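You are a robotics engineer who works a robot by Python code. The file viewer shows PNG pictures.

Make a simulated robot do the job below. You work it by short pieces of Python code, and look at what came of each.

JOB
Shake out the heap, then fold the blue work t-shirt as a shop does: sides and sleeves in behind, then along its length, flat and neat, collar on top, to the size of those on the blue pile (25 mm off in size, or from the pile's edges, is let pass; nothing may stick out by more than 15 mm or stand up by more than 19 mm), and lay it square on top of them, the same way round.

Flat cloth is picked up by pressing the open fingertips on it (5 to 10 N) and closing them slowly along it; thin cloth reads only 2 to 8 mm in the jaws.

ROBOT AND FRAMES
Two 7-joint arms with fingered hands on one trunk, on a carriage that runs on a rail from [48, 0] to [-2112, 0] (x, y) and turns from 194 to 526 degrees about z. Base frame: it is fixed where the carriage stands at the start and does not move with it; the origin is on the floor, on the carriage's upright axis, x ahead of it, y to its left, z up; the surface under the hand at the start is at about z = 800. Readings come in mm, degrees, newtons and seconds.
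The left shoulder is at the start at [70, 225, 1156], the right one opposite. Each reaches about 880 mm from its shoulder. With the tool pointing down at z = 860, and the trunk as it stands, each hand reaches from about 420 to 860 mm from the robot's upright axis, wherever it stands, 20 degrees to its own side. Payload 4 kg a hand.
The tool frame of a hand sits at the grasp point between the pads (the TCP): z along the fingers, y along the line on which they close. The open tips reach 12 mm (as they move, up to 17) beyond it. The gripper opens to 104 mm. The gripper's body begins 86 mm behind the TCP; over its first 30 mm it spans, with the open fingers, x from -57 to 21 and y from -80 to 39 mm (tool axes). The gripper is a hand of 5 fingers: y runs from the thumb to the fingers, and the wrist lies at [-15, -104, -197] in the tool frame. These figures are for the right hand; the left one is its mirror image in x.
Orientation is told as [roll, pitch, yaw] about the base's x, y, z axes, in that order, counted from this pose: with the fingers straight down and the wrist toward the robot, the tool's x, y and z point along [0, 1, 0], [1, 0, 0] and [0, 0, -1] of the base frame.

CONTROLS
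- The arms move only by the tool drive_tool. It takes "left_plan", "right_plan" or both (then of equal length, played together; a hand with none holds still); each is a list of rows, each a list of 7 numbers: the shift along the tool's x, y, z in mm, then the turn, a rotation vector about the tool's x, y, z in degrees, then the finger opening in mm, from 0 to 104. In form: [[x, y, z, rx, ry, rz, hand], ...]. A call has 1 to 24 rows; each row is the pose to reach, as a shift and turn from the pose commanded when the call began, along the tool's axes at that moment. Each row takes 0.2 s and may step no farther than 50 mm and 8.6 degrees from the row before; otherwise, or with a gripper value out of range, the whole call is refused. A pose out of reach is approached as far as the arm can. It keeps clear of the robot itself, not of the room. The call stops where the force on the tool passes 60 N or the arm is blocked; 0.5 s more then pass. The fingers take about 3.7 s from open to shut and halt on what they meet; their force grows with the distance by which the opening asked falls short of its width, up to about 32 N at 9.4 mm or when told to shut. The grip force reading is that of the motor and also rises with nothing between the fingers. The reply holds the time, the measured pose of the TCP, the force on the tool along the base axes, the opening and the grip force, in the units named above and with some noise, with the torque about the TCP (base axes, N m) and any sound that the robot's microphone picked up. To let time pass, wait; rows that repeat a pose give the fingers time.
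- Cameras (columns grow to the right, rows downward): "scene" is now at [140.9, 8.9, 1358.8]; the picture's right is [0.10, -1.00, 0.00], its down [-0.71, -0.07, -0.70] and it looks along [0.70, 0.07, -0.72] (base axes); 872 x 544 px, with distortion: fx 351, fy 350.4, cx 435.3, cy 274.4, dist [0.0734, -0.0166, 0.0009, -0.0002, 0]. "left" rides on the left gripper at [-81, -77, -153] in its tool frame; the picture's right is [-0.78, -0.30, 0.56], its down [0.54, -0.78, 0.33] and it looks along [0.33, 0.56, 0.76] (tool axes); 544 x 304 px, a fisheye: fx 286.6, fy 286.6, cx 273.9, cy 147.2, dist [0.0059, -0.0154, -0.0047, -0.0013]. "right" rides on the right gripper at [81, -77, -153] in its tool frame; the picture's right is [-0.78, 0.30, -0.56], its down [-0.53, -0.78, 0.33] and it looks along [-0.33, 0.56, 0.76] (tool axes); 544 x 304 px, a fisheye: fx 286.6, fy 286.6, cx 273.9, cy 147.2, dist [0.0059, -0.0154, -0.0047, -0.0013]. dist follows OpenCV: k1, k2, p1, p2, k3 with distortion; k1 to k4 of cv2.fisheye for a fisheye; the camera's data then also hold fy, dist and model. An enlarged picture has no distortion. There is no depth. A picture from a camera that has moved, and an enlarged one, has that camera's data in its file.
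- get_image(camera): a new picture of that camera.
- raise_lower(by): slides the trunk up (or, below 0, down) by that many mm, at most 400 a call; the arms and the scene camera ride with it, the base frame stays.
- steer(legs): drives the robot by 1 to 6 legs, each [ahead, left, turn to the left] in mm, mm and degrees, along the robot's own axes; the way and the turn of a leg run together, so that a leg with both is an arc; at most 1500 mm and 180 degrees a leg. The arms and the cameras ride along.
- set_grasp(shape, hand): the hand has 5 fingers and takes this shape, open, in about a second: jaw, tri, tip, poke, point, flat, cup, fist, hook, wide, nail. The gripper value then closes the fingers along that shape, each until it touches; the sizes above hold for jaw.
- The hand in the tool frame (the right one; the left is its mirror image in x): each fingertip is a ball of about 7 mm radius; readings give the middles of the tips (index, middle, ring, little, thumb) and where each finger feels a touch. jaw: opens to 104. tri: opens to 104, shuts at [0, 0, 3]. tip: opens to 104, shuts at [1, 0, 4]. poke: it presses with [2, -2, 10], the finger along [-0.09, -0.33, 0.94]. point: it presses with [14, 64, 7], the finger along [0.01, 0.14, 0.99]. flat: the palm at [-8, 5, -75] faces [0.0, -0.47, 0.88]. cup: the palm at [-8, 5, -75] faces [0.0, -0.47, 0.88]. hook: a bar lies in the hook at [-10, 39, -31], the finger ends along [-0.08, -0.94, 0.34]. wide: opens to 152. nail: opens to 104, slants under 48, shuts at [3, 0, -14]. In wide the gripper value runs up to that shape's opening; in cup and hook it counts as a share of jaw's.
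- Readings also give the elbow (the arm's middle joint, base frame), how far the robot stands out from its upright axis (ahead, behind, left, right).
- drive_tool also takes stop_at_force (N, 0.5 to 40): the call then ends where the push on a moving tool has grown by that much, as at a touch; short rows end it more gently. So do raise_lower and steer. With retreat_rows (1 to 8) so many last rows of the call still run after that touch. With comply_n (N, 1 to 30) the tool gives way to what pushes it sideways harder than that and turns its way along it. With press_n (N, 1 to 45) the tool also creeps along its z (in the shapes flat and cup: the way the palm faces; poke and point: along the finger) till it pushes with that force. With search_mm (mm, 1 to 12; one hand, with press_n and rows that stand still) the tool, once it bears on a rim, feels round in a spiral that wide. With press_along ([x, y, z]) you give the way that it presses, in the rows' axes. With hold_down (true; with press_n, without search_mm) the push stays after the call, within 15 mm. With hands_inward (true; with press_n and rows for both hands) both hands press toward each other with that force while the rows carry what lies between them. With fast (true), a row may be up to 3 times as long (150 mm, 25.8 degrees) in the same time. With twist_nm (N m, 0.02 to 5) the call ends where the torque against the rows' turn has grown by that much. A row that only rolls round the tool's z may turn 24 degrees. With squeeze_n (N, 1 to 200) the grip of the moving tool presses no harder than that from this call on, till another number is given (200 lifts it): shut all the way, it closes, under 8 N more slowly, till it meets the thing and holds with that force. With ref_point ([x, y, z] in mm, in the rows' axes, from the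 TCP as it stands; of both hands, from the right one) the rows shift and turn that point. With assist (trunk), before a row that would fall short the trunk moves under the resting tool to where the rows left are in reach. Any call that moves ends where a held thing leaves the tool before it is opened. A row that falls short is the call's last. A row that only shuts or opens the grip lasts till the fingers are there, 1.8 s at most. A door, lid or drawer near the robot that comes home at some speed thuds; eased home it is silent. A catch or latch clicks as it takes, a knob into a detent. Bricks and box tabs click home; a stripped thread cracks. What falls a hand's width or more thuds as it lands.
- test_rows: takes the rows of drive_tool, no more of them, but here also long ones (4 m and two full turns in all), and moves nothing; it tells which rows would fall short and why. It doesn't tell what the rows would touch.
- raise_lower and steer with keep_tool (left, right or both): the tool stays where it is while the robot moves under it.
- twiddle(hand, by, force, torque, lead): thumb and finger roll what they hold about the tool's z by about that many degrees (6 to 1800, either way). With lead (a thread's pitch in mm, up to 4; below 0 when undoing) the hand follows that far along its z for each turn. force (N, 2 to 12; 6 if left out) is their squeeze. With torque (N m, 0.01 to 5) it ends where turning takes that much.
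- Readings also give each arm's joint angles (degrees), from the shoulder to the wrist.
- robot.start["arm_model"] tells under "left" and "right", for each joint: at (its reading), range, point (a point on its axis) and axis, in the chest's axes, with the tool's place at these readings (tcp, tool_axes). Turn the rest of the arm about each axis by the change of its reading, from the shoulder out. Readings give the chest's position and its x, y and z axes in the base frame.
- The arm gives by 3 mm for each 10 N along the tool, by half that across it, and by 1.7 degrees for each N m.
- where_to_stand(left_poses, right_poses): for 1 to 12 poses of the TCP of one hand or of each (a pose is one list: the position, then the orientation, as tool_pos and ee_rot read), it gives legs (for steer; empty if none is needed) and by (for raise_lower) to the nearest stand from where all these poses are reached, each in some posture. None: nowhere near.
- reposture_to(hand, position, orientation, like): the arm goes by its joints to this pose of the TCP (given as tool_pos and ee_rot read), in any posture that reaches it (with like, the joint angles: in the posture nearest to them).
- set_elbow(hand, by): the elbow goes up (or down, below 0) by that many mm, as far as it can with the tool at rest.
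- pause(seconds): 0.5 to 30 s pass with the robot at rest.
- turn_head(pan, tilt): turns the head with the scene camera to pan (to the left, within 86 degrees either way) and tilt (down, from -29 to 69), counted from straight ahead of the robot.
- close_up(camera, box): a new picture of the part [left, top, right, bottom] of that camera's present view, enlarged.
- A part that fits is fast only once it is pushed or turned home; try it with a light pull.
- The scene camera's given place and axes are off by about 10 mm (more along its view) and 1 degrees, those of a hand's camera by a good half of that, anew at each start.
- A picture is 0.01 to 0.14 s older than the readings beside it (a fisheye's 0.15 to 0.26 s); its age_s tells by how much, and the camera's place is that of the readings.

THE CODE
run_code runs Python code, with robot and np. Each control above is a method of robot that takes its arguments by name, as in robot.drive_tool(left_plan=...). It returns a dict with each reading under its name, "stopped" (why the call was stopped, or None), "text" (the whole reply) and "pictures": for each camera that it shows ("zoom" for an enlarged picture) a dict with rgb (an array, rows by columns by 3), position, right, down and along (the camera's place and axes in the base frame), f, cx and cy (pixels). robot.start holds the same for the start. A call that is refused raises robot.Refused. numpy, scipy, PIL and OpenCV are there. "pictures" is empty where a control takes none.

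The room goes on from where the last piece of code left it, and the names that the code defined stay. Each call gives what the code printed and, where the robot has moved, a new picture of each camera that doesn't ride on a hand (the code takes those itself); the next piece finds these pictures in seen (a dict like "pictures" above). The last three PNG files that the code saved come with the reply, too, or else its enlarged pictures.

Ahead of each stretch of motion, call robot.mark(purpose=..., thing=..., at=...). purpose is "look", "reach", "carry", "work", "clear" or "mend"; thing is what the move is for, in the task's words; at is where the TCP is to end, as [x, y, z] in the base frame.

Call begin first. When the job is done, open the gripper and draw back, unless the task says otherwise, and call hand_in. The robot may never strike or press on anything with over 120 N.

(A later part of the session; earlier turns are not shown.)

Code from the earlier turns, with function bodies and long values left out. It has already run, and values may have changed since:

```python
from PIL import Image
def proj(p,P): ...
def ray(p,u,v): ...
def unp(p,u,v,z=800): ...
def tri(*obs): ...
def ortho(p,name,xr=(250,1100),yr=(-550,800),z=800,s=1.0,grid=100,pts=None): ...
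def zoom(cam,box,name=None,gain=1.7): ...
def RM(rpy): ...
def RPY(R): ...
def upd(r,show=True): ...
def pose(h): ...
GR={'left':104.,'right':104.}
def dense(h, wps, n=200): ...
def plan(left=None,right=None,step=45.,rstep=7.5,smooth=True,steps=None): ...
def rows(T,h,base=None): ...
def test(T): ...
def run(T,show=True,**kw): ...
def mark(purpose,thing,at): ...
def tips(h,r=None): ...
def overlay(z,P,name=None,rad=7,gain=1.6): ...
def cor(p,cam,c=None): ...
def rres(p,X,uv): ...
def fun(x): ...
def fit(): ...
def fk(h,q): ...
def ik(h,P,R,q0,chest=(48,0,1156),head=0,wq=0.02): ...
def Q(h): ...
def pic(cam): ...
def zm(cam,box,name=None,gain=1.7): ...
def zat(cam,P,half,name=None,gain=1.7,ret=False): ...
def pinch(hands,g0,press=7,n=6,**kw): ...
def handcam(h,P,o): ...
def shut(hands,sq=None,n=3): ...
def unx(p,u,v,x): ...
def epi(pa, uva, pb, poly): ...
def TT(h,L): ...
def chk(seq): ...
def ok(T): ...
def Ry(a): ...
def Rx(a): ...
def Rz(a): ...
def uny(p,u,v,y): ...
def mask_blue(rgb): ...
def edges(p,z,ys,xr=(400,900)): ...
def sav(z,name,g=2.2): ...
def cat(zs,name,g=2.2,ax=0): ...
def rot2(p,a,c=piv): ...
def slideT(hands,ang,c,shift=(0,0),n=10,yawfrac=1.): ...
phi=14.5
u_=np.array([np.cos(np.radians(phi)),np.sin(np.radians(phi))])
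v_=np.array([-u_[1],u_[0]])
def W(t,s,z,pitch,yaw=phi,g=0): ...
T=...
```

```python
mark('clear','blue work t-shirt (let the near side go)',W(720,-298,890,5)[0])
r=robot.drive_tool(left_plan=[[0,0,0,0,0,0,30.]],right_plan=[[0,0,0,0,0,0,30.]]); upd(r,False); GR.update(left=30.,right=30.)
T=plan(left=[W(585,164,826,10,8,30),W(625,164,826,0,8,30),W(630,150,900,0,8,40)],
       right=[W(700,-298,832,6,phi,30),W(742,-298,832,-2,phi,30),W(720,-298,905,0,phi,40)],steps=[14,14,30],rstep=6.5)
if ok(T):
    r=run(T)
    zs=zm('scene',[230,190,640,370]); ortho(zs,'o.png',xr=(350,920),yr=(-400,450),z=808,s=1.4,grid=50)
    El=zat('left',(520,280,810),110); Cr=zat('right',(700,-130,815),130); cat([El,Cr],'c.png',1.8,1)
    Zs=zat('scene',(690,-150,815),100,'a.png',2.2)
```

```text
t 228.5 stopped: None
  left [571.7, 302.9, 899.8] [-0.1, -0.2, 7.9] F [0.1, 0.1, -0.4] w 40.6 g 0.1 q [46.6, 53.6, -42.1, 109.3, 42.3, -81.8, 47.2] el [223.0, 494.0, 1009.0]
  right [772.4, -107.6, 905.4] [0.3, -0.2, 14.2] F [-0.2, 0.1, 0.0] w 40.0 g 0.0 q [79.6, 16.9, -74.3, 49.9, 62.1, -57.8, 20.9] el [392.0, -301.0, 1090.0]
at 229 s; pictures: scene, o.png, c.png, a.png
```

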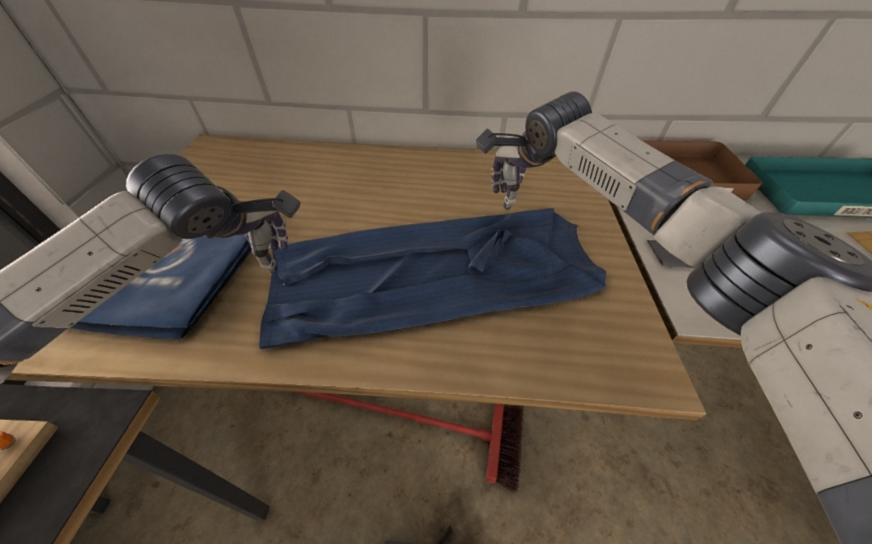

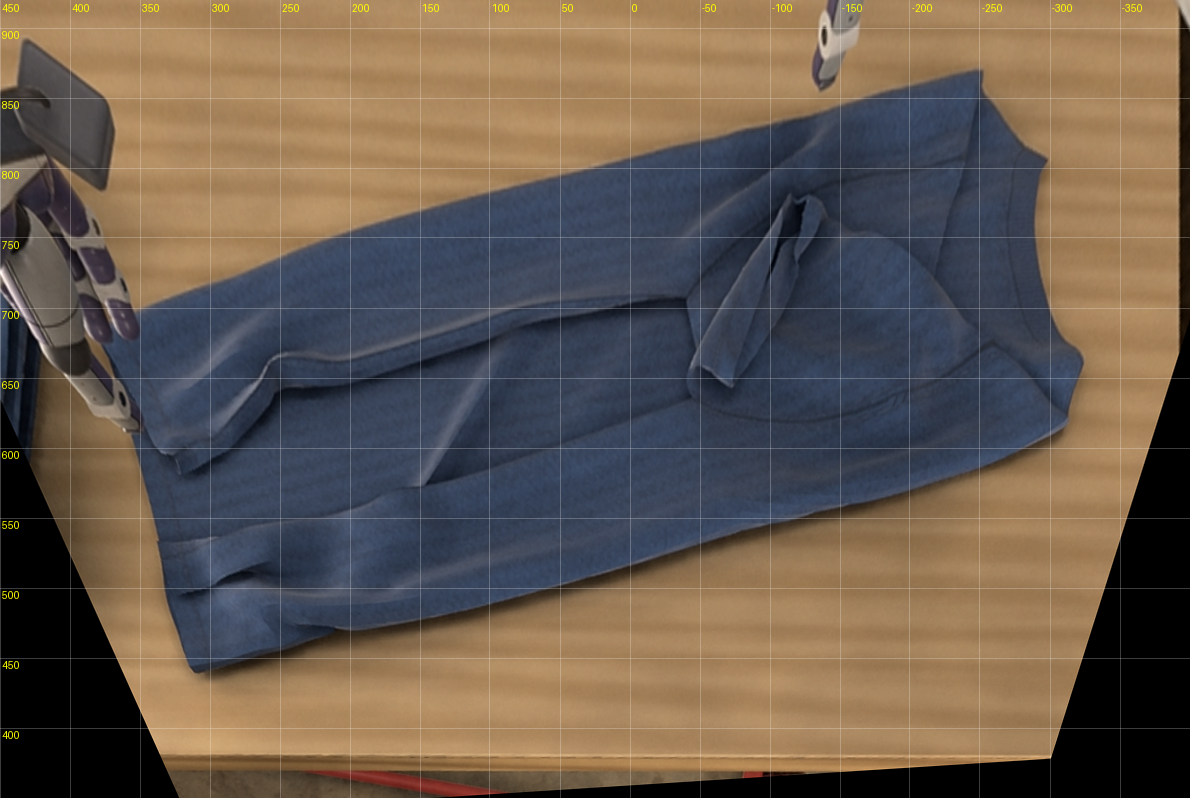

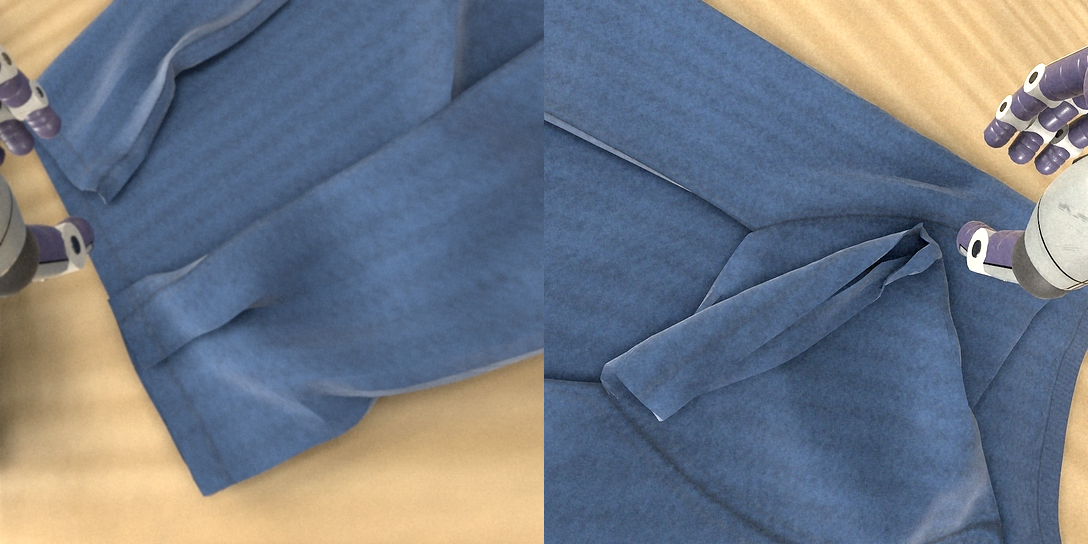

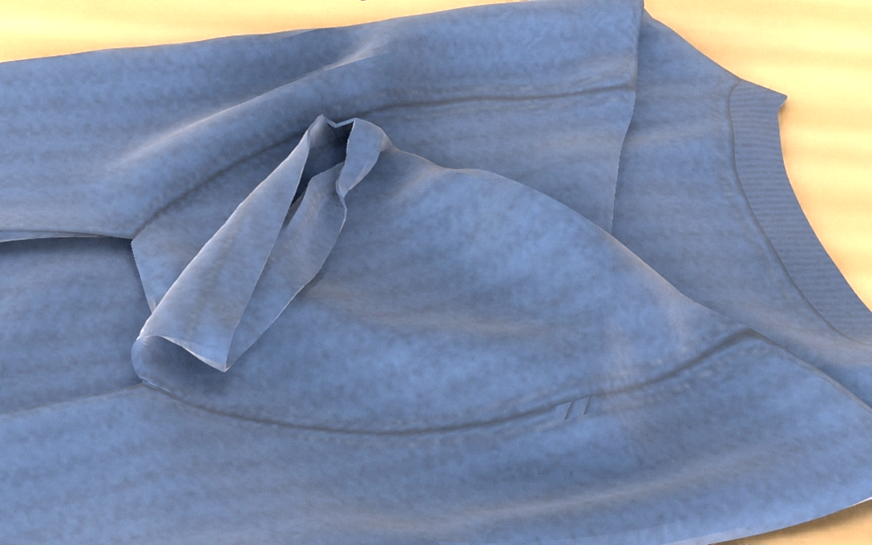

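```python
for n,a,b in [('corner',(226,371),(117,420)),('tip',(322,116),(379,223)),('bend',(140,338),(62,363)),('armpit',(143,383),(58,382)),('far pit',(132,240),(208,231)),('notch',(340,195),(337,290)),('shtip',(750,330),(455,522))]: print(n,*tri((Zs,*a),(Cr,*b)))
print(epi(Zs,(285,310),Cr,[(117,420),(170,390),(260,350),(337,298)]))
Zs2=zat('scene',(500,280,810),70,'a.png',2.2); El=zat('left',(500,280,810),70,'b.png',1.8)
```

```text
corner [631.32 -71.61 821.01] [0.4, 0.4]
tip [ 765.25 -112.32  820.99] [0.5, 0.5]
bend [637.33 -40.99 828.72] [0.7, 0.7]
armpit [629.81 -44.07 814.47] [0.3, 0.3]
far pit [703.23 -40.79 810.61] [0.2, 0.2]
notch [ 719.1  -115.35  823.21] [0.2, 0.2]
shtip [ 668.15 -255.18  816.38] [0.6, 0.6]
(array([664., -93., 819.]), np.float64(0.3))
at 229 s; pictures: a.png, b.png
```

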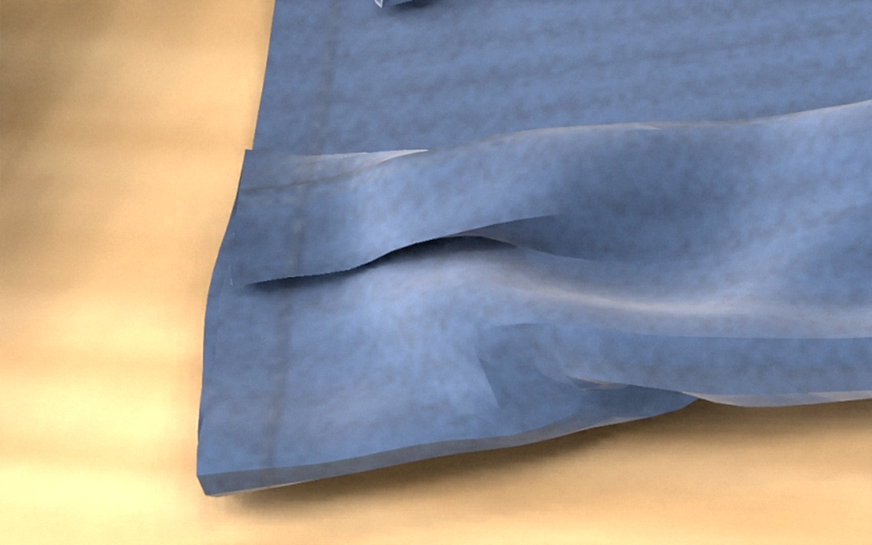

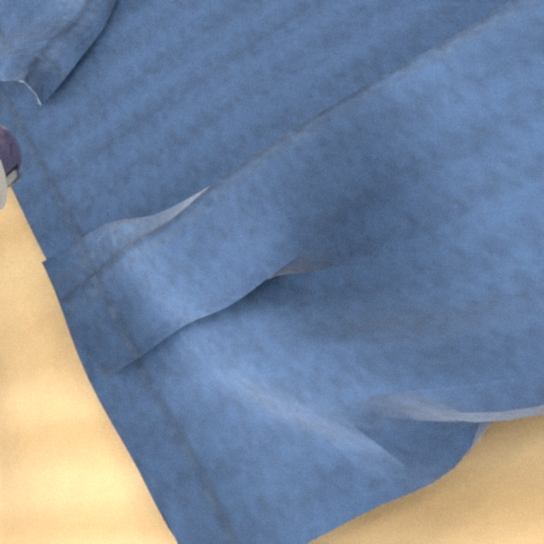

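```python
d=np.array([np.cos(np.radians(62)),np.sin(np.radians(62)),0]); P0=np.array([633,-112,828.])
T=plan(right=[(P0+[10,0,40],(0,0,50),16),(P0,(0,0,55),16),(P0+d*45,None,16),(P0+d*85+[0,0,-3],None,16),(P0+d*95+[0,0,55],None,16)],steps=[40,16,13,14,25],rstep=7.5)
if ok(T):
    mark('mend','blue work t-shirt (lay the cuff flat)',P0+d*85)
    r=run(T)
    Zs=zat('scene',(690,-120,815),100,'a.png',2.2); Cr=zat('right',(690,-100,815),100,'b.png',1.8)
```

```text
t 232.6 stopped: None
  left [572.1, 303.3, 899.8] [-0.1, -0.2, 7.9] F [0.1, 0.2, -0.1] w 40.6 g 0.0 q [46.6, 53.6, -42.1, 109.1, 42.2, -81.6, 47.2] el [222.0, 494.0, 1010.0]
  right [677.6, -29.1, 883.0] [-0.1, 0.2, 55.1] F [-0.1, 0.2, -0.1] w 15.7 g 0.1 q [74.2, 20.7, -72.3, 65.2, 80.6, -58.5, -15.3] el [380.0, -323.0, 1063.0]
at 233 s; pictures: scene, a.png, b.png
```

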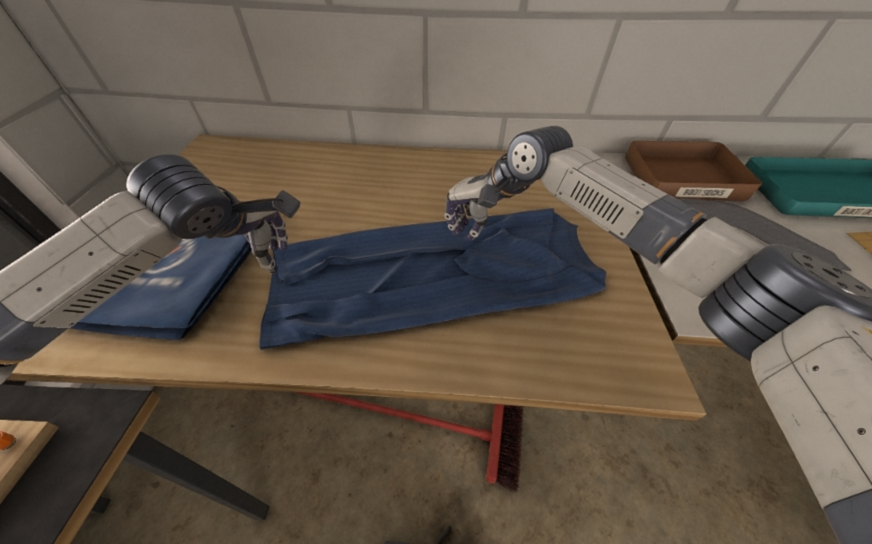

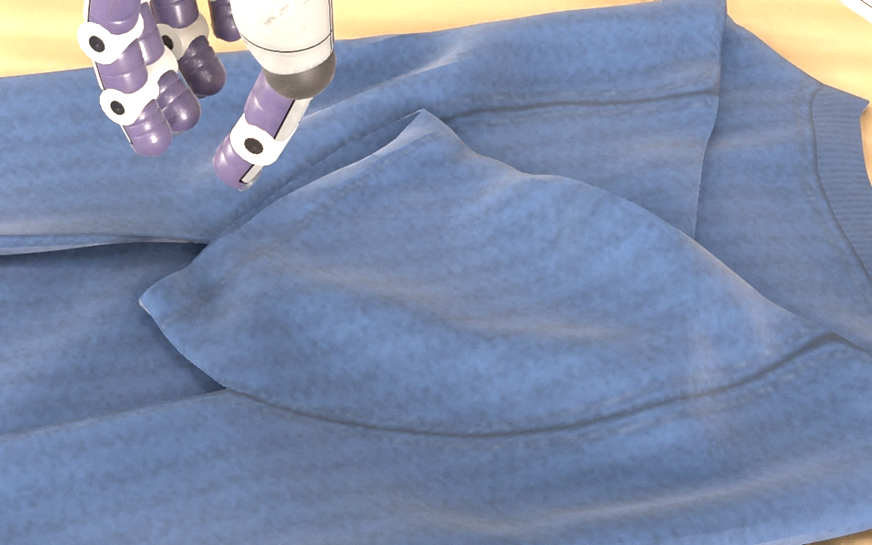

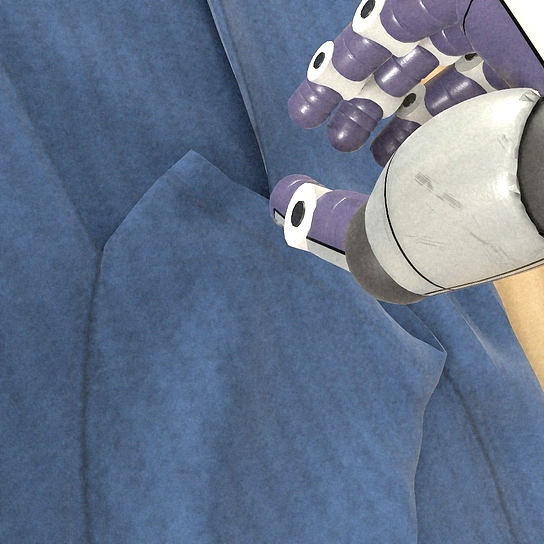

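```python
def TS(t,s): return u_*t+v_*s
C0=TS(641,-144); A0=TS(628,62); B0=TS(641,-418); print(C0,A0,B0)
seq=[]
for k,f in enumerate((0,.25,.5,.75,1)):
    a=rot2(A0,-104.5*f,C0)+np.array([18,0])*f; b=rot2(B0,-104.5*f,C0)+np.array([18,0])*f
    seq.append(((48,0,1143),-18,(np.r_[a,814],(0,-3,25-75*f)),(np.r_[b,814],(0,0,80-85*f)))); print(a.round(),b.round())
chk(seq)
```

```text
[656.64  21.08] [592.47 217.26] [ 725.24 -244.19]
[592. 217.] [ 725. -244.]
[690. 225.] [ 606. -247.]
[781. 192.] [ 498. -196.]
[849. 123.] [ 424. -100.]
[881.  34.] [401.  21.]
 l q[22, 69, -41, 127, 24, -90, 93] e0 el[341, 470, 1023] wr[482, 182, 1006] r q[77, -5, -63, 7, 98, -76, -93] e26 el[375, -291, 1078] wr[685, -342, 1016]
 l q[29, 68, -41, 109, 33, -67, 65] e0 el[357, 462, 1028] wr[574, 228, 1006] r q[76, -4, -63, 3, 99, -81, -79] e77 el[372, -297, 1071] wr[674, -373, 993]
 l q[42, 57, -44, 86, 47, -56, 30] e0 el[407, 410, 1005] wr[673, 231, 1006] r q[74, -9, -70, 3, 99, -81, -55] e177 el[373, -267, 1058] wr[678, -317, 970]
 l q[55, 41, -46, 60, 62, -53, -6] e0 el[465, 323, 1002] wr[759, 196, 1006] r q[67, 28, -95, 128, 29, -76, 71] e213 el[271, -459, 1020] wr[328, -143, 1011]
 l q[68, 21, -44, 26, 74, -55, -43] e0 el[508, 203, 1037] wr[818, 131, 1006] r q[59, -1, -95, 117, 22, -107, 95] e0 el[328, -300, 964] wr[295, 15, 1011]
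at 233 s; pictures: none, as the robot has not moved
```

```python
for hd,y0,y1 in [(-12,45,-20),(-10,55,-15)]:
    seq=[((48,0,1143),hd,(np.r_[A0,880],(0,0,15)),(np.r_[B0,880],(0,0,y0)))]
    for k,f in enumerate((0,.25,.5,.75,1)):
        a=rot2(A0,-104.5*f,C0)+np.array([18,0])*f; b=rot2(B0,-104.5*f,C0)+np.array([18,0])*f
        seq.append(((48,0,1143),hd,(np.r_[a,814],(0,-3,28-68*f)),(np.r_[b,814],(0,0,y0+(y1-y0)*f))))
    print(hd); chk(seq)
```

```text
-12
 l q[35, 64, -39, 127, 36, -92, 74] e0 el[328, 477, 1020] wr[488, 205, 1077] r q[74, 22, -69, 55, 88, -61, -31] e0 el[352, -408, 1063] wr[662, -329, 1077]
 l q[29, 57, -45, 123, 20, -96, 87] e0 el[327, 455, 980] wr[484, 177, 1006] r q[69, 20, -69, 50, 88, -56, -37] e0 el[349, -395, 1033] wr[662, -329, 1011]
 l q[37, 56, -45, 105, 29, -74, 63] e0 el[350, 447, 991] wr[575, 218, 1006] r q[61, 42, -72, 95, 62, -53, 11] e0 el[257, -491, 1019] wr[522, -311, 1011]
 l q[48, 46, -48, 82, 40, -61, 35] e0 el[401, 394, 989] wr[669, 219, 1006] r q[51, 45, -71, 122, 35, -71, 50] e0 el[221, -498, 989] wr[399, -233, 1011]
 l q[60, 31, -50, 55, 53, -53, 4] e0 el[456, 309, 1003] wr[750, 182, 1006] r q[45, 26, -77, 131, 15, -102, 76] e0 el[262, -411, 925] wr[319, -108, 1011]
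 l q[73, 9, -45, 15, 68, -49, -36] e0 el[492, 178, 1057] wr[802, 119, 1006] r q[67, -2, -100, 116, 34, -114, 121] e0 el[379, -267, 1005] wr[297, 43, 1011]
-10
 l q[37, 60, -41, 126, 35, -93, 72] e0 el[325, 472, 1008] wr[488, 205, 1077] r q[74, 23, -66, 51, 93, -66, -45] e0 el[364, -401, 1063] wr[678, -338, 1077]
 l q[31, 54, -46, 122, 19, -97, 85] e0 el[322, 451, 970] wr[484, 177, 1006] r q[69, 21, -66, 46, 93, -62, -51] e0 el[362, -387, 1034] wr[678, -338, 1011]
 l q[39, 53, -46, 103, 28, -75, 62] e0 el[347, 443, 984] wr[575, 218, 1006] r q[60, 44, -70, 94, 70, -53, -3] e0 el[261, -493, 1020] wr[532, -323, 1011]
 l q[50, 43, -49, 80, 39, -61, 34] e0 el[399, 390, 987] wr[669, 219, 1006] r q[49, 49, -68, 123, 39, -66, 42] e0 el[218, -506, 993] wr[405, -245, 1011]
 l q[61, 28, -51, 52, 53, -52, 3] e0 el[453, 303, 1005] wr[750, 182, 1006] r q[43, 30, -74, 133, 16, -98, 70] e0 el[258, -421, 923] wr[320, -119, 1011]
 l q[76, 4, -46, 7, 71, -47, -41] e5 el[486, 163, 1072] wr[796, 119, 1006] r q[64, 1, -98, 119, 29, -114, 114] e0 el[379, -275, 989] wr[296, 34, 1011]
at 233 s; pictures: none, as the robot has not moved
```

```python
mark('reach','blue work t-shirt (turn the strip)',np.r_[A0,815])
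r=upd(robot.steer(legs=[[54,0,-14.7]]),False); print(r['robot x, y, heading'],r['stopped'])
T=plan(left=[(np.r_[A0+[0,-5],850],(0,-3,25),12),(np.r_[A0+[0,-5],820],None,12)],right=[(np.r_[B0,855],(0,0,47),12),(np.r_[B0+[-3,3],820],None,12)],steps=[35,16])
if ok(T):
    r=run(T,show=False)
    rw=[[0,0,0,0,0,0,12.]]*5
    r=upd(robot.drive_tool(left_plan=rw,right_plan=rw,press_n=4)); print(tips('left').round(),tips('right').round())
    mark('look','blue work t-shirt',pose('left')[0]); upd(robot.turn_head(pan=15,tilt=48),False)
    zs=zm('scene',[200,200,680,400]); ortho(zs,'o.png',xr=(350,920),yr=(-400,450),z=808,s=1.4,grid=50)
```

```text
[43.9, 2.2, -14.4] None
t 237.4 stopped: None
  left [593.3, 211.2, 814.1] [-0.2, -3.0, 25.1] F [-0.6, -0.1, 4.7] w 11.5 g 0.1 q [26.2, 59.8, -42.7, 123.8, 20.8, -93.0, 86.4] el [328.0, 457.0, 988.0]
  right [722.3, -242.1, 812.9] [0.2, 0.1, 46.8] F [0.6, 0.0, 1.6] w 11.8 g 0.1 q [69.4, 14.7, -67.5, 44.2, 88.2, -57.8, -42.2] el [347.0, -378.0, 1035.0]
[[608. 212. 810.]
 [601. 227. 812.]
 [594. 242. 815.]
 [588. 256. 826.]
 [582. 207. 810.]] [[ 726. -228.  809.]
 [ 739. -240.  809.]
 [ 751. -251.  813.]
 [ 763. -260.  824.]
 [ 713. -252.  810.]]
at 239 s; pictures: scene, o.png
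```

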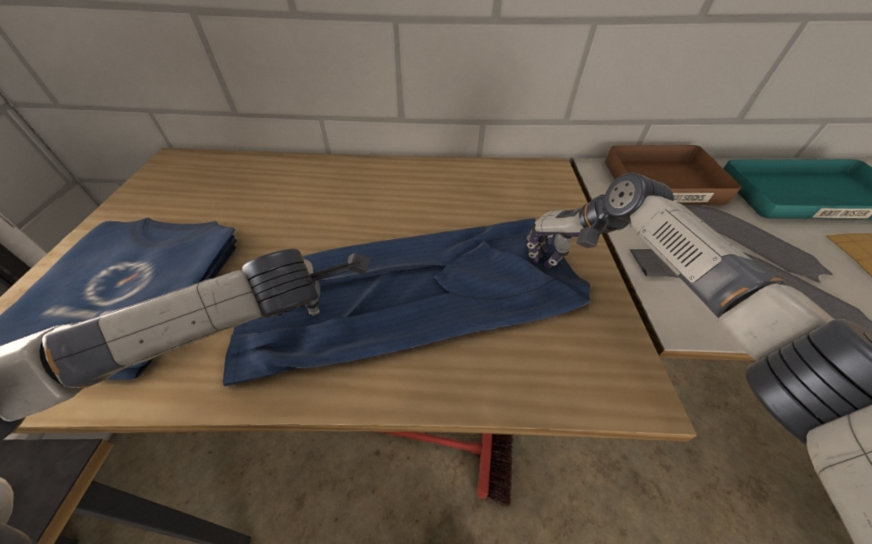

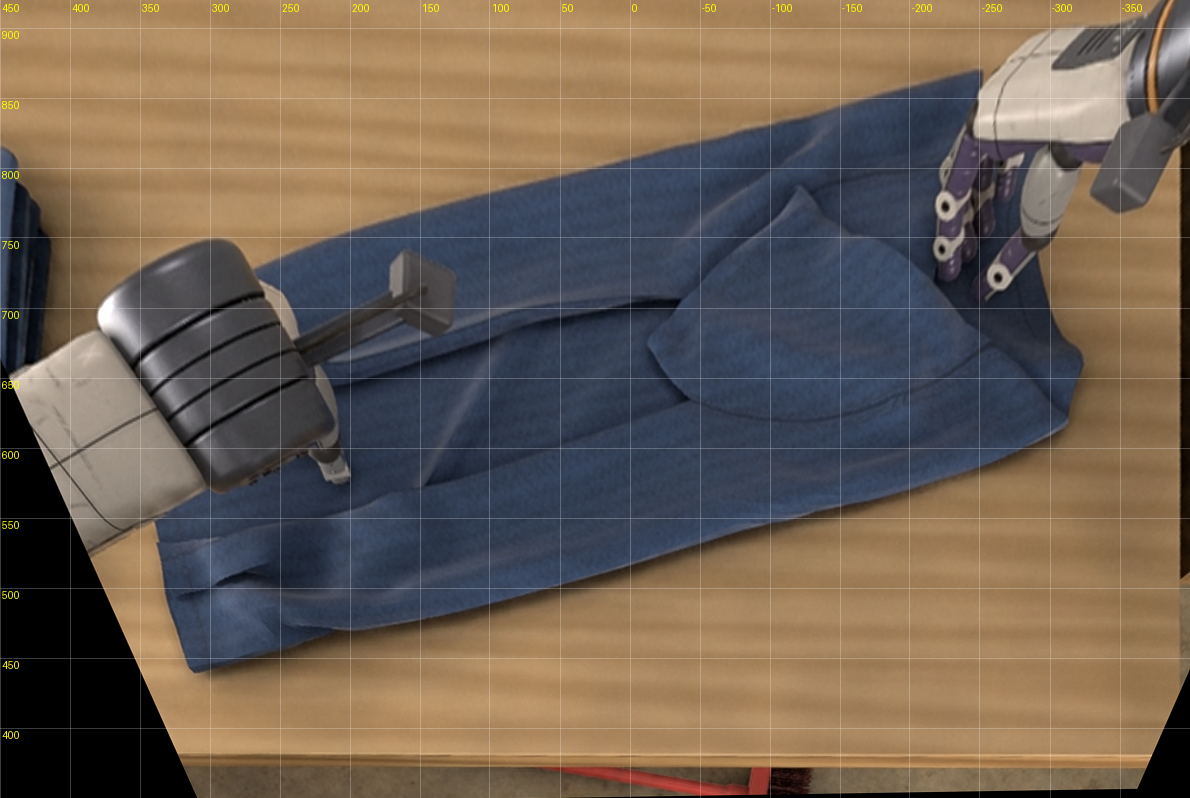

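```python
def slide2(ang,c,shift,yl,yr,n,stretch=0.,pl=0,pr=0):
    T={}; c=np.array(c,float)
    for h,dy,dp in(('left',yl,pl),('right',yr,pr)):
        P,R=pose(h); o=RPY(R); L=[]
        for s in np.arange(1,n+1)/n:
            p=rot2(P[:2],ang*s,c); p=p+(p-c)/np.linalg.norm(p-c)*stretch*s+np.array(shift)*s
            L.append((np.r_[p,P[2]],RM((0,o[1]+dp*s,o[2]+dy*s)),GR[h]))
        T[h]=L
    return T
T=slide2(-45,C0,(8,0),-27,-19,13,stretch=1.5)
if ok(T):
    mark('work','blue work t-shirt (turn the strip)',T['left'][-1][0])
    r=run(T,press_n=4)
    ortho(pic('scene'),'o.png',xr=(330,1050),yr=(-400,450),z=808,s=1.3,grid=50)
```

```text
t 241.8 stopped: None
  left [755.2, 201.8, 814.5] [0.4, -2.8, -2.0] F [-1.2, 0.5, 3.2] w 12.3 g 0.1 q [42.0, 51.1, -43.7, 89.9, 36.0, -64.2, 42.7] el [386.0, 410.0, 988.0]
  right [524.9, -213.5, 812.9] [-0.4, -0.3, 27.9] F [2.0, -0.6, 5.4] w 6.2 g 0.7 q [54.6, 43.8, -70.6, 111.3, 49.9, -58.5, 24.2] el [213.0, -502.0, 1001.0]
at 242 s; pictures: scene, o.png
```

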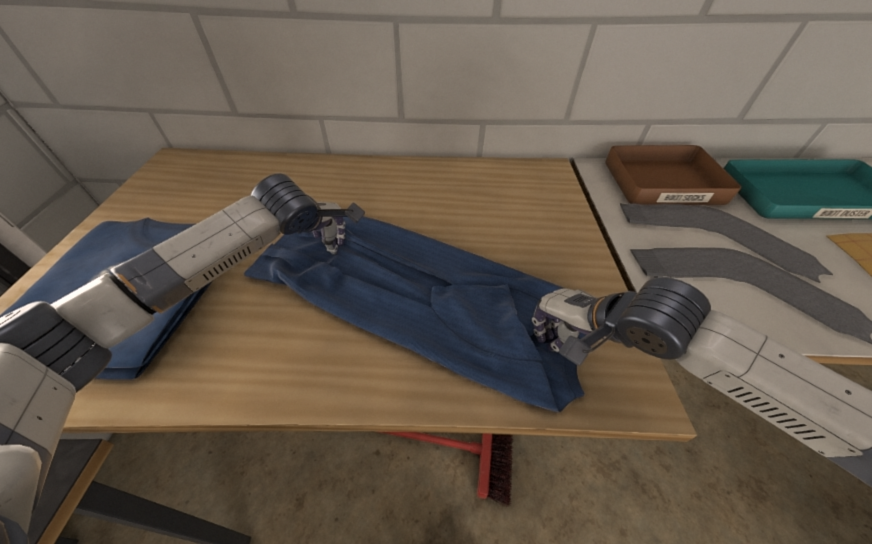

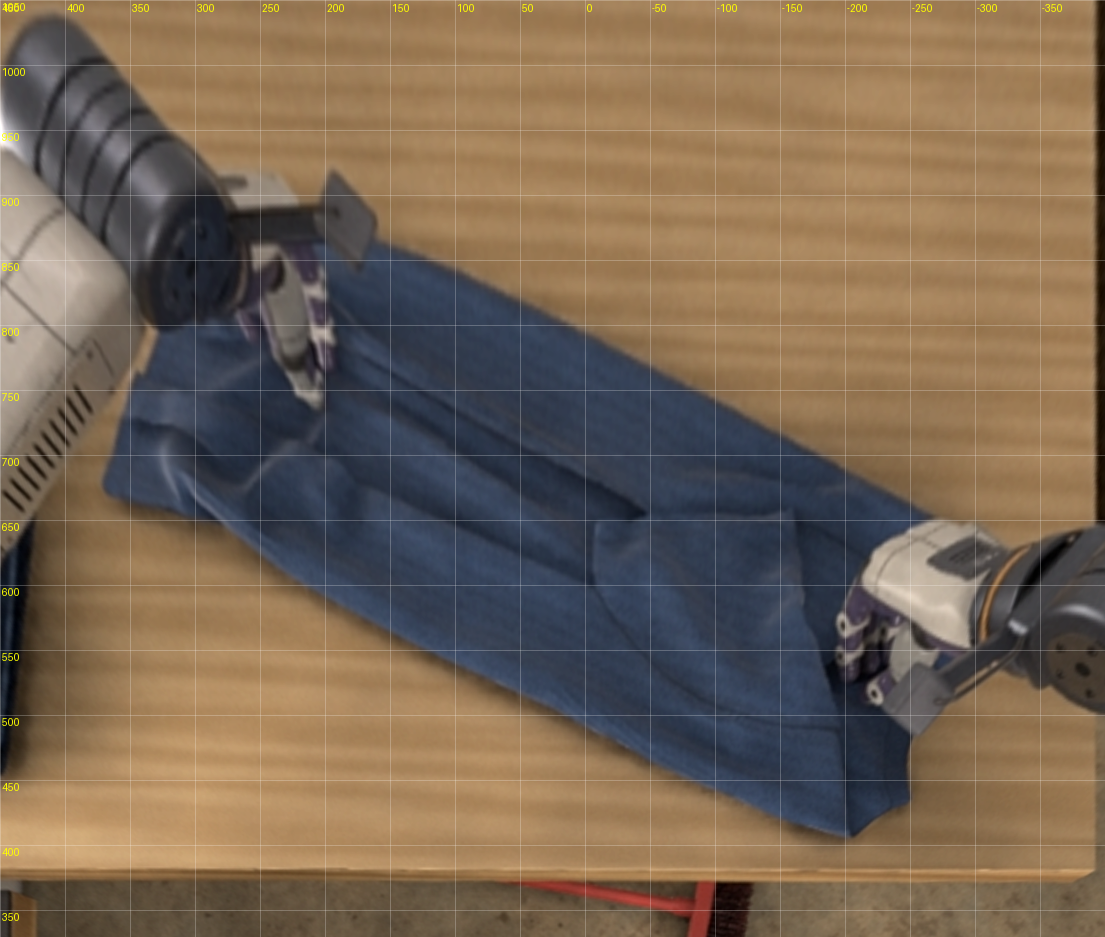

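```python
zat('scene',(740,260,810),130,'a.png',2.2)
L1=pic('left'); R1=pic('right')
Image.fromarray(np.clip(np.vstack([L1['rgb'],R1['rgb']])*1.6,0,255).astype(np.uint8)).resize((1088,1216),Image.LANCZOS).save('c.png')
zat('scene',(560,-120,810),170,'b.png',2.2)
```

```text
at 242 s; pictures: a.png, c.png, b.png
```

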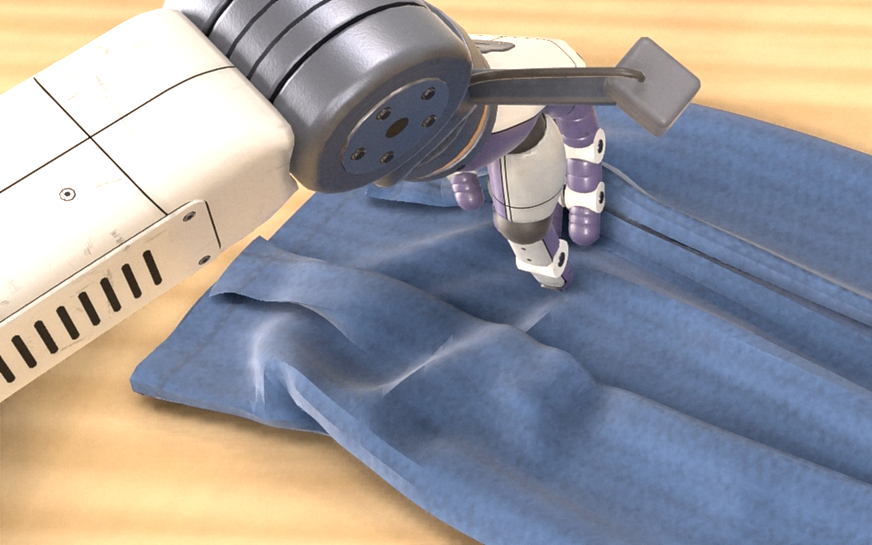

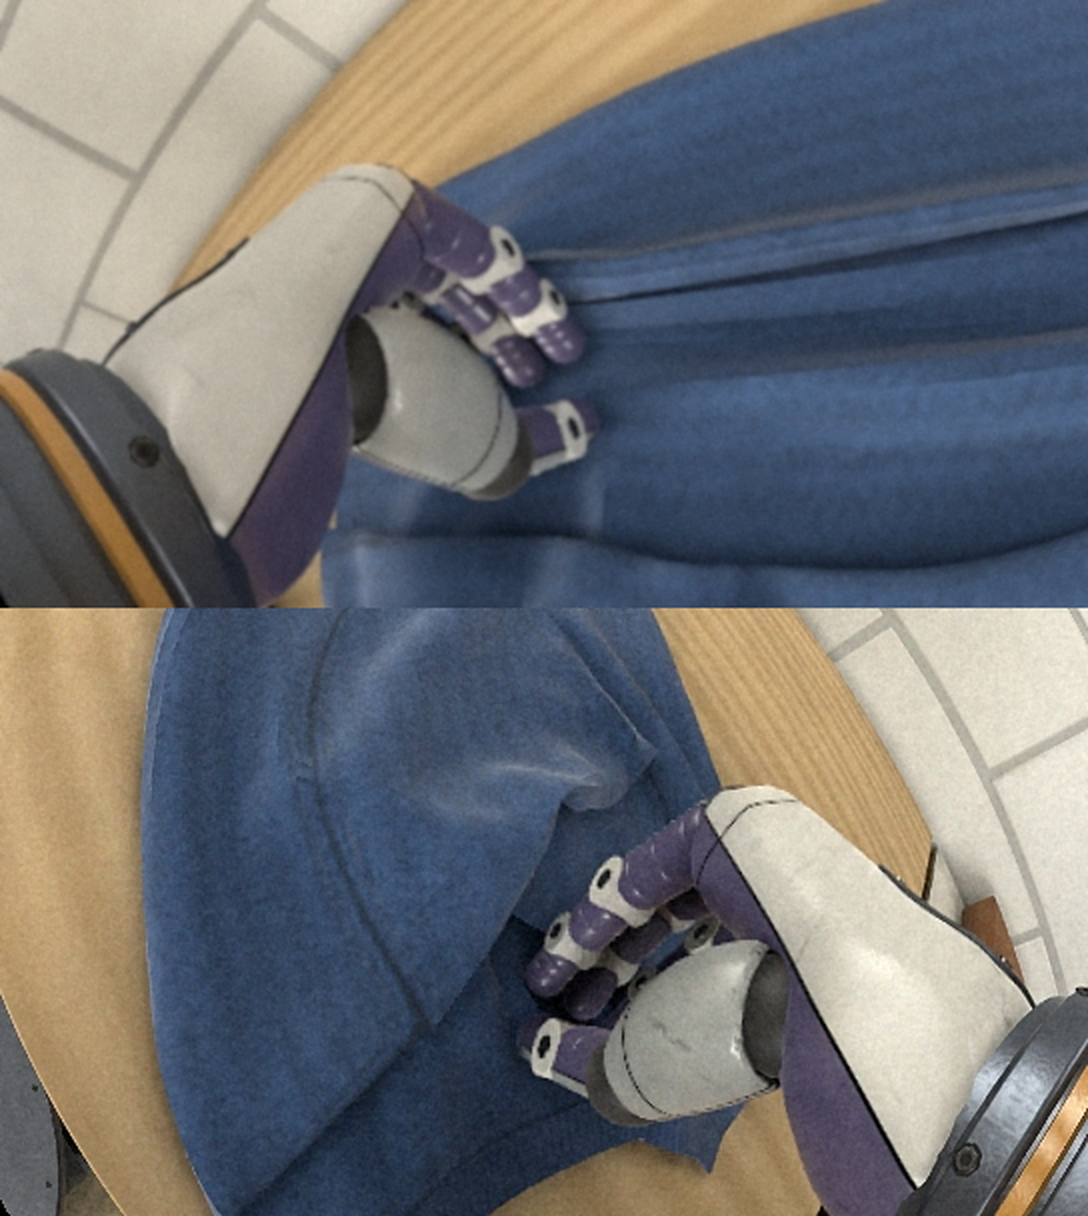

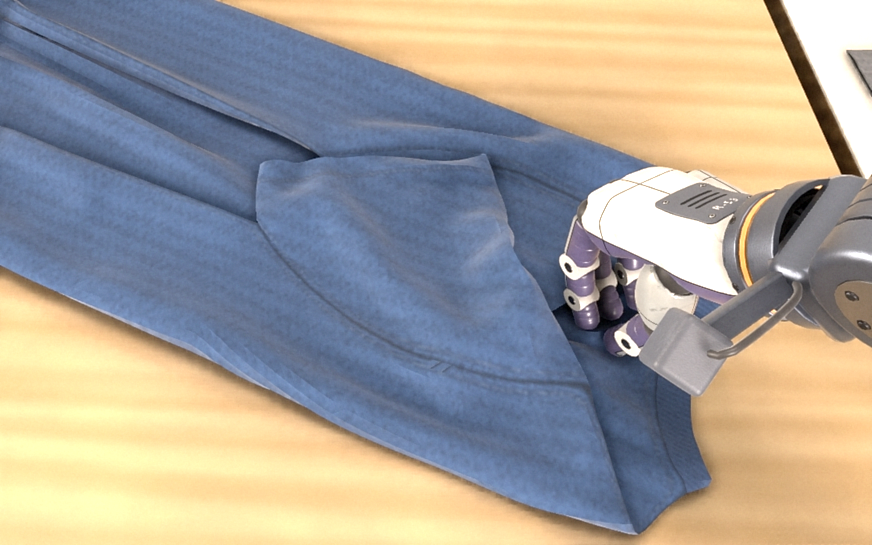

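```python
mark('mend','blue work t-shirt (move the left hand to the leading corner)',(850,215,900))
T=plan(left=[(pose('left')[0]+[0,0,30],None,14),((850,200,905),(0,-15,-5),14)],steps=[25,35])
if ok(T): r=run(T)
ortho(pic('scene'),'o.png',xr=(330,1050),yr=(-400,450),z=808,s=1.3,grid=50)
L1=pic('left'); ortho(L1,'c.png',xr=(600,1000),yr=(-50,450),z=808,s=1.6,grid=50)
```

```text
t 243.7 stopped: None
  left [850.0, 200.6, 903.6] [0.1, -15.1, -4.9] F [0.0, -0.2, 0.0] w 14.0 g 0.1 q [52.6, 45.8, -41.2, 77.8, 35.1, -56.4, 32.0] el [423.0, 379.0, 1008.0]
  right [525.3, -213.4, 812.7] [-0.4, -0.2, 28.0] F [1.6, -0.8, 5.3] w 5.9 g 1.1 q [54.7, 43.8, -70.6, 111.2, 50.0, -58.5, 24.1] el [213.0, -502.0, 1001.0]
at 244 s; pictures: scene, o.png, c.png
```

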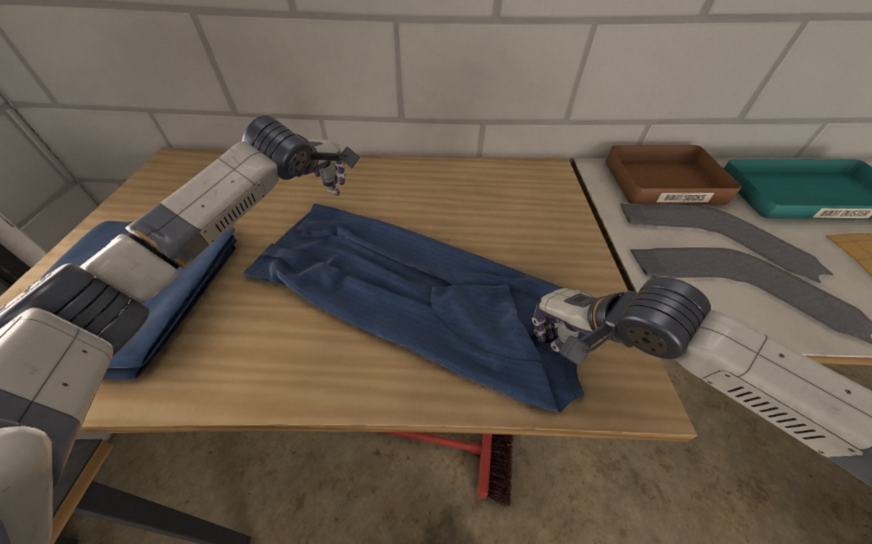

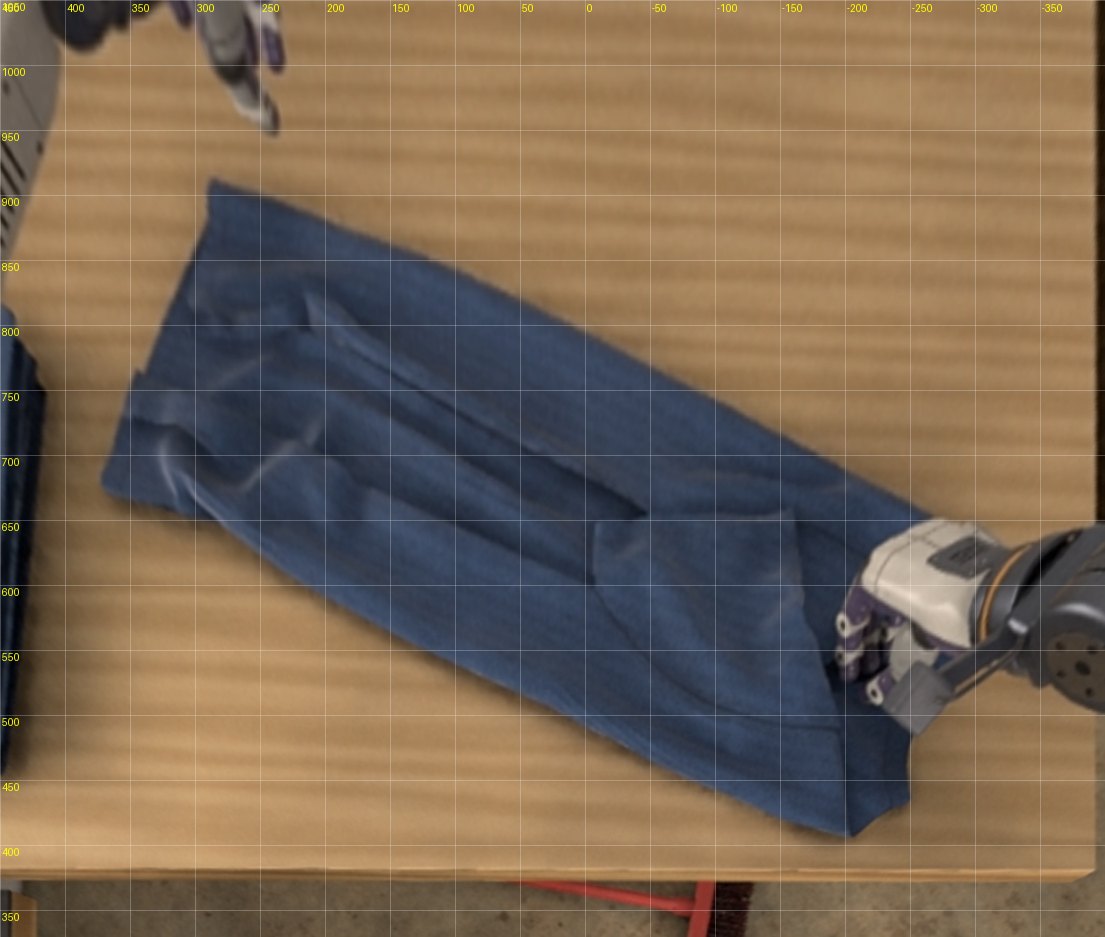

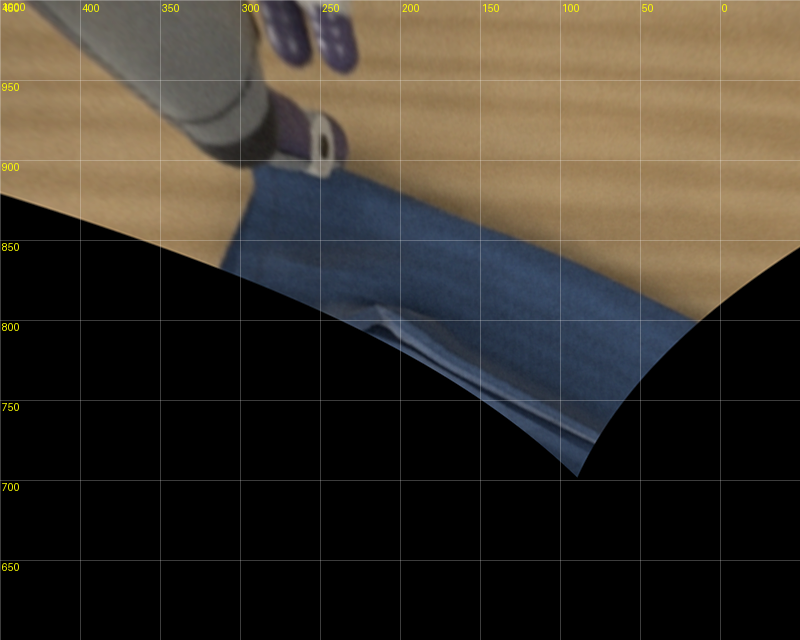

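```python
mark('reach','blue work t-shirt (leading hem corner)',(868,250,818))
T=plan(left=[((866,247,850),(0,-14,8),10),((868,248,824),None,10)],steps=[30,14])
if ok(T):
    r=run(T,show=False)
    r=upd(robot.drive_tool(left_plan=[[0,0,0,0,0,0,10.]]*5,press_n=6)); print(tips('left').round())
    GR['right']=8.
    T=slide2(-28,(630,-5),(6,24),-16,-14,12,stretch=2,pl=-12)
    T['left']=[(p+[0,0,3*(i+1)/12],o,g) for i,(p,o,g) in enumerate(T['left'])]
    print(T['left'][-1][0],T['right'][-1][0])
    if ok(T):
        mark('work','blue work t-shirt (turn the strip)',T['left'][-1][0])
        r=run(T,press_n=6)
        ortho(pic('scene'),'o.png',xr=(300,1080),yr=(-400,450),z=808,s=1.2,grid=50)
```

```text
t 246.7 stopped: None
  left [869.8, 247.4, 818.4] [0.0, -14.1, 7.7] F [-1.4, 0.3, 5.5] w 9.0 g 0.0 q [48.9, 41.3, -42.1, 65.0, 23.7, -50.3, 43.3] el [422.0, 359.0, 984.0]
  right [524.4, -213.6, 812.9] [-0.4, -0.2, 28.0] F [1.8, -0.3, 4.7] w 5.9 g 1.0 q [54.6, 43.8, -70.6, 111.1, 49.9, -58.4, 24.1] el [213.0, -502.0, 1002.0]
[[883. 243. 817.]
 [882. 260. 818.]
 [878. 277. 821.]
 [875. 291. 833.]
 [858. 247. 812.]]
[968.12 129.91 821.4 ] [ 443.19 -116.76  812.9 ]
t 249.6 stopped: None
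  left [968.3, 129.8, 821.6] [-0.1, -25.9, -8.1] F [-0.9, 0.1, 1.9] w 9.2 g 0.1 q [65.0, 18.8, -47.2, 22.3, 38.7, -17.6, 13.0] el [484.0, 221.0, 1021.0]
  right [443.4, -117.5, 812.6] [0.2, -0.2, 13.8] F [1.8, -1.5, 6.8] w 5.9 g 0.9 q [45.9, 32.4, -73.2, 127.6, 24.2, -82.7, 55.6] el [229.0, -449.0, 943.0]
at 250 s; pictures: scene, o.png
```

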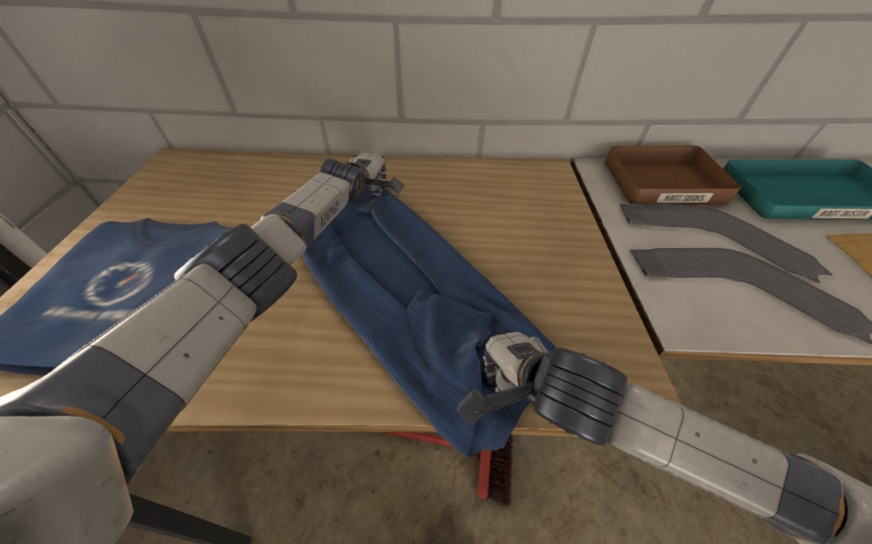

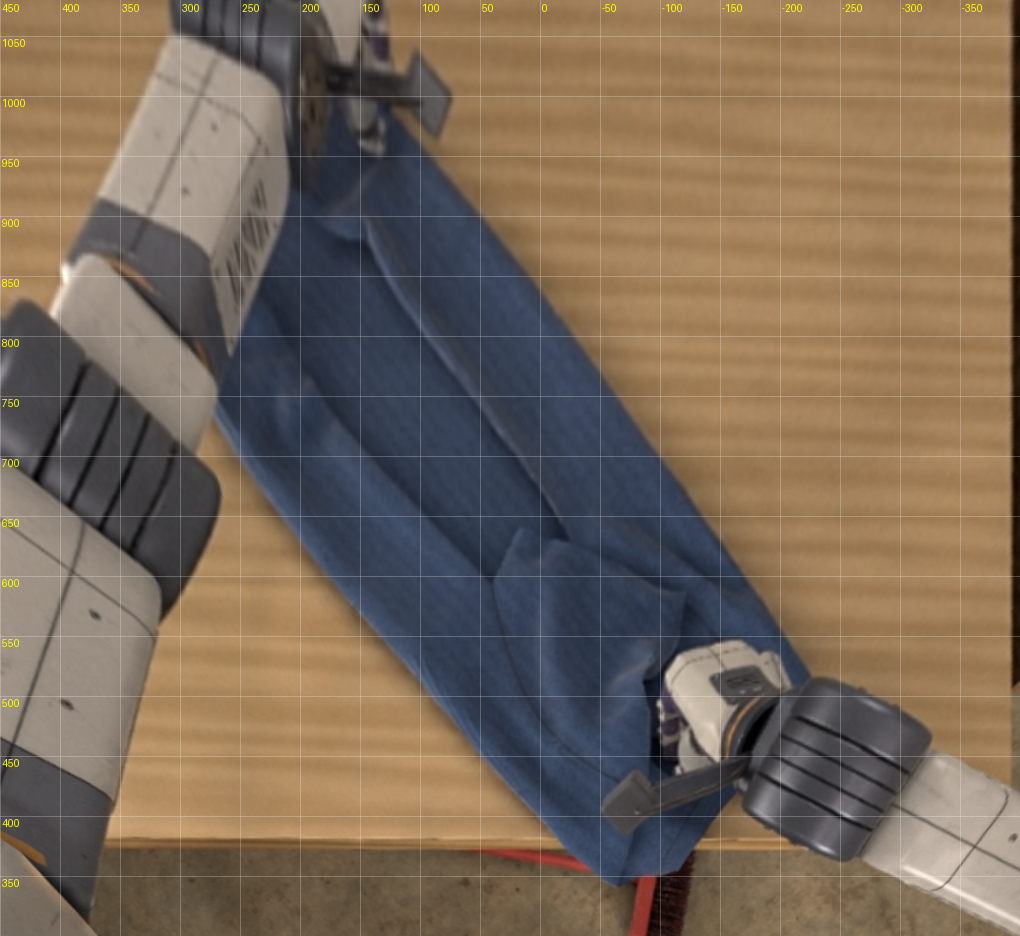

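```python
mark('clear','blue work t-shirt',(700,120,900))
T=plan(left=[(pose('left')[0]+[-8,0,28],None,14),((700,90,910),(0,-25,-15),45)],right=[(pose('right')[0]+[0,0,28],None,14),((520,-290,900),(0,-20,20),45)],steps=[25,45])
if ok(T): r=run(T,show=False)
Ca=zat('scene',(365,-90,795),75)
zs=pic('scene'); ortho(zs,'o.png',xr=(300,1080),yr=(-400,450),z=808,s=1.2,grid=50)
mark('reach','blue work t-shirt (left shoulder)',(330,-60,850))
r=upd(robot.steer(legs=[[-240,0,0]])); print(r['robot x, y, heading'])
Cb=zat('scene',(365,-90,795),75); cat([Ca,Cb],'a.png')
```

```text
t 254.4 stopped: None
  left [466.4, 89.4, 908.7] [-0.1, -25.2, -15.1] F [0.1, -0.2, 0.1] w 44.2 g 0.0 q [33.1, 49.7, -37.6, 116.4, 15.8, -62.0, 50.5] el [130.0, 411.0, 962.0]
  right [286.3, -289.5, 897.0] [0.2, -19.8, 20.1] F [-0.1, -0.1, 0.0] w 44.8 g 0.1 q [47.4, 62.8, -59.2, 122.9, 44.3, -40.7, 31.9] el [-119.0, -554.0, 1038.0]
[-188.7, 0.9, -14.1]
at 254 s; pictures: scene, o.png, a.png
```

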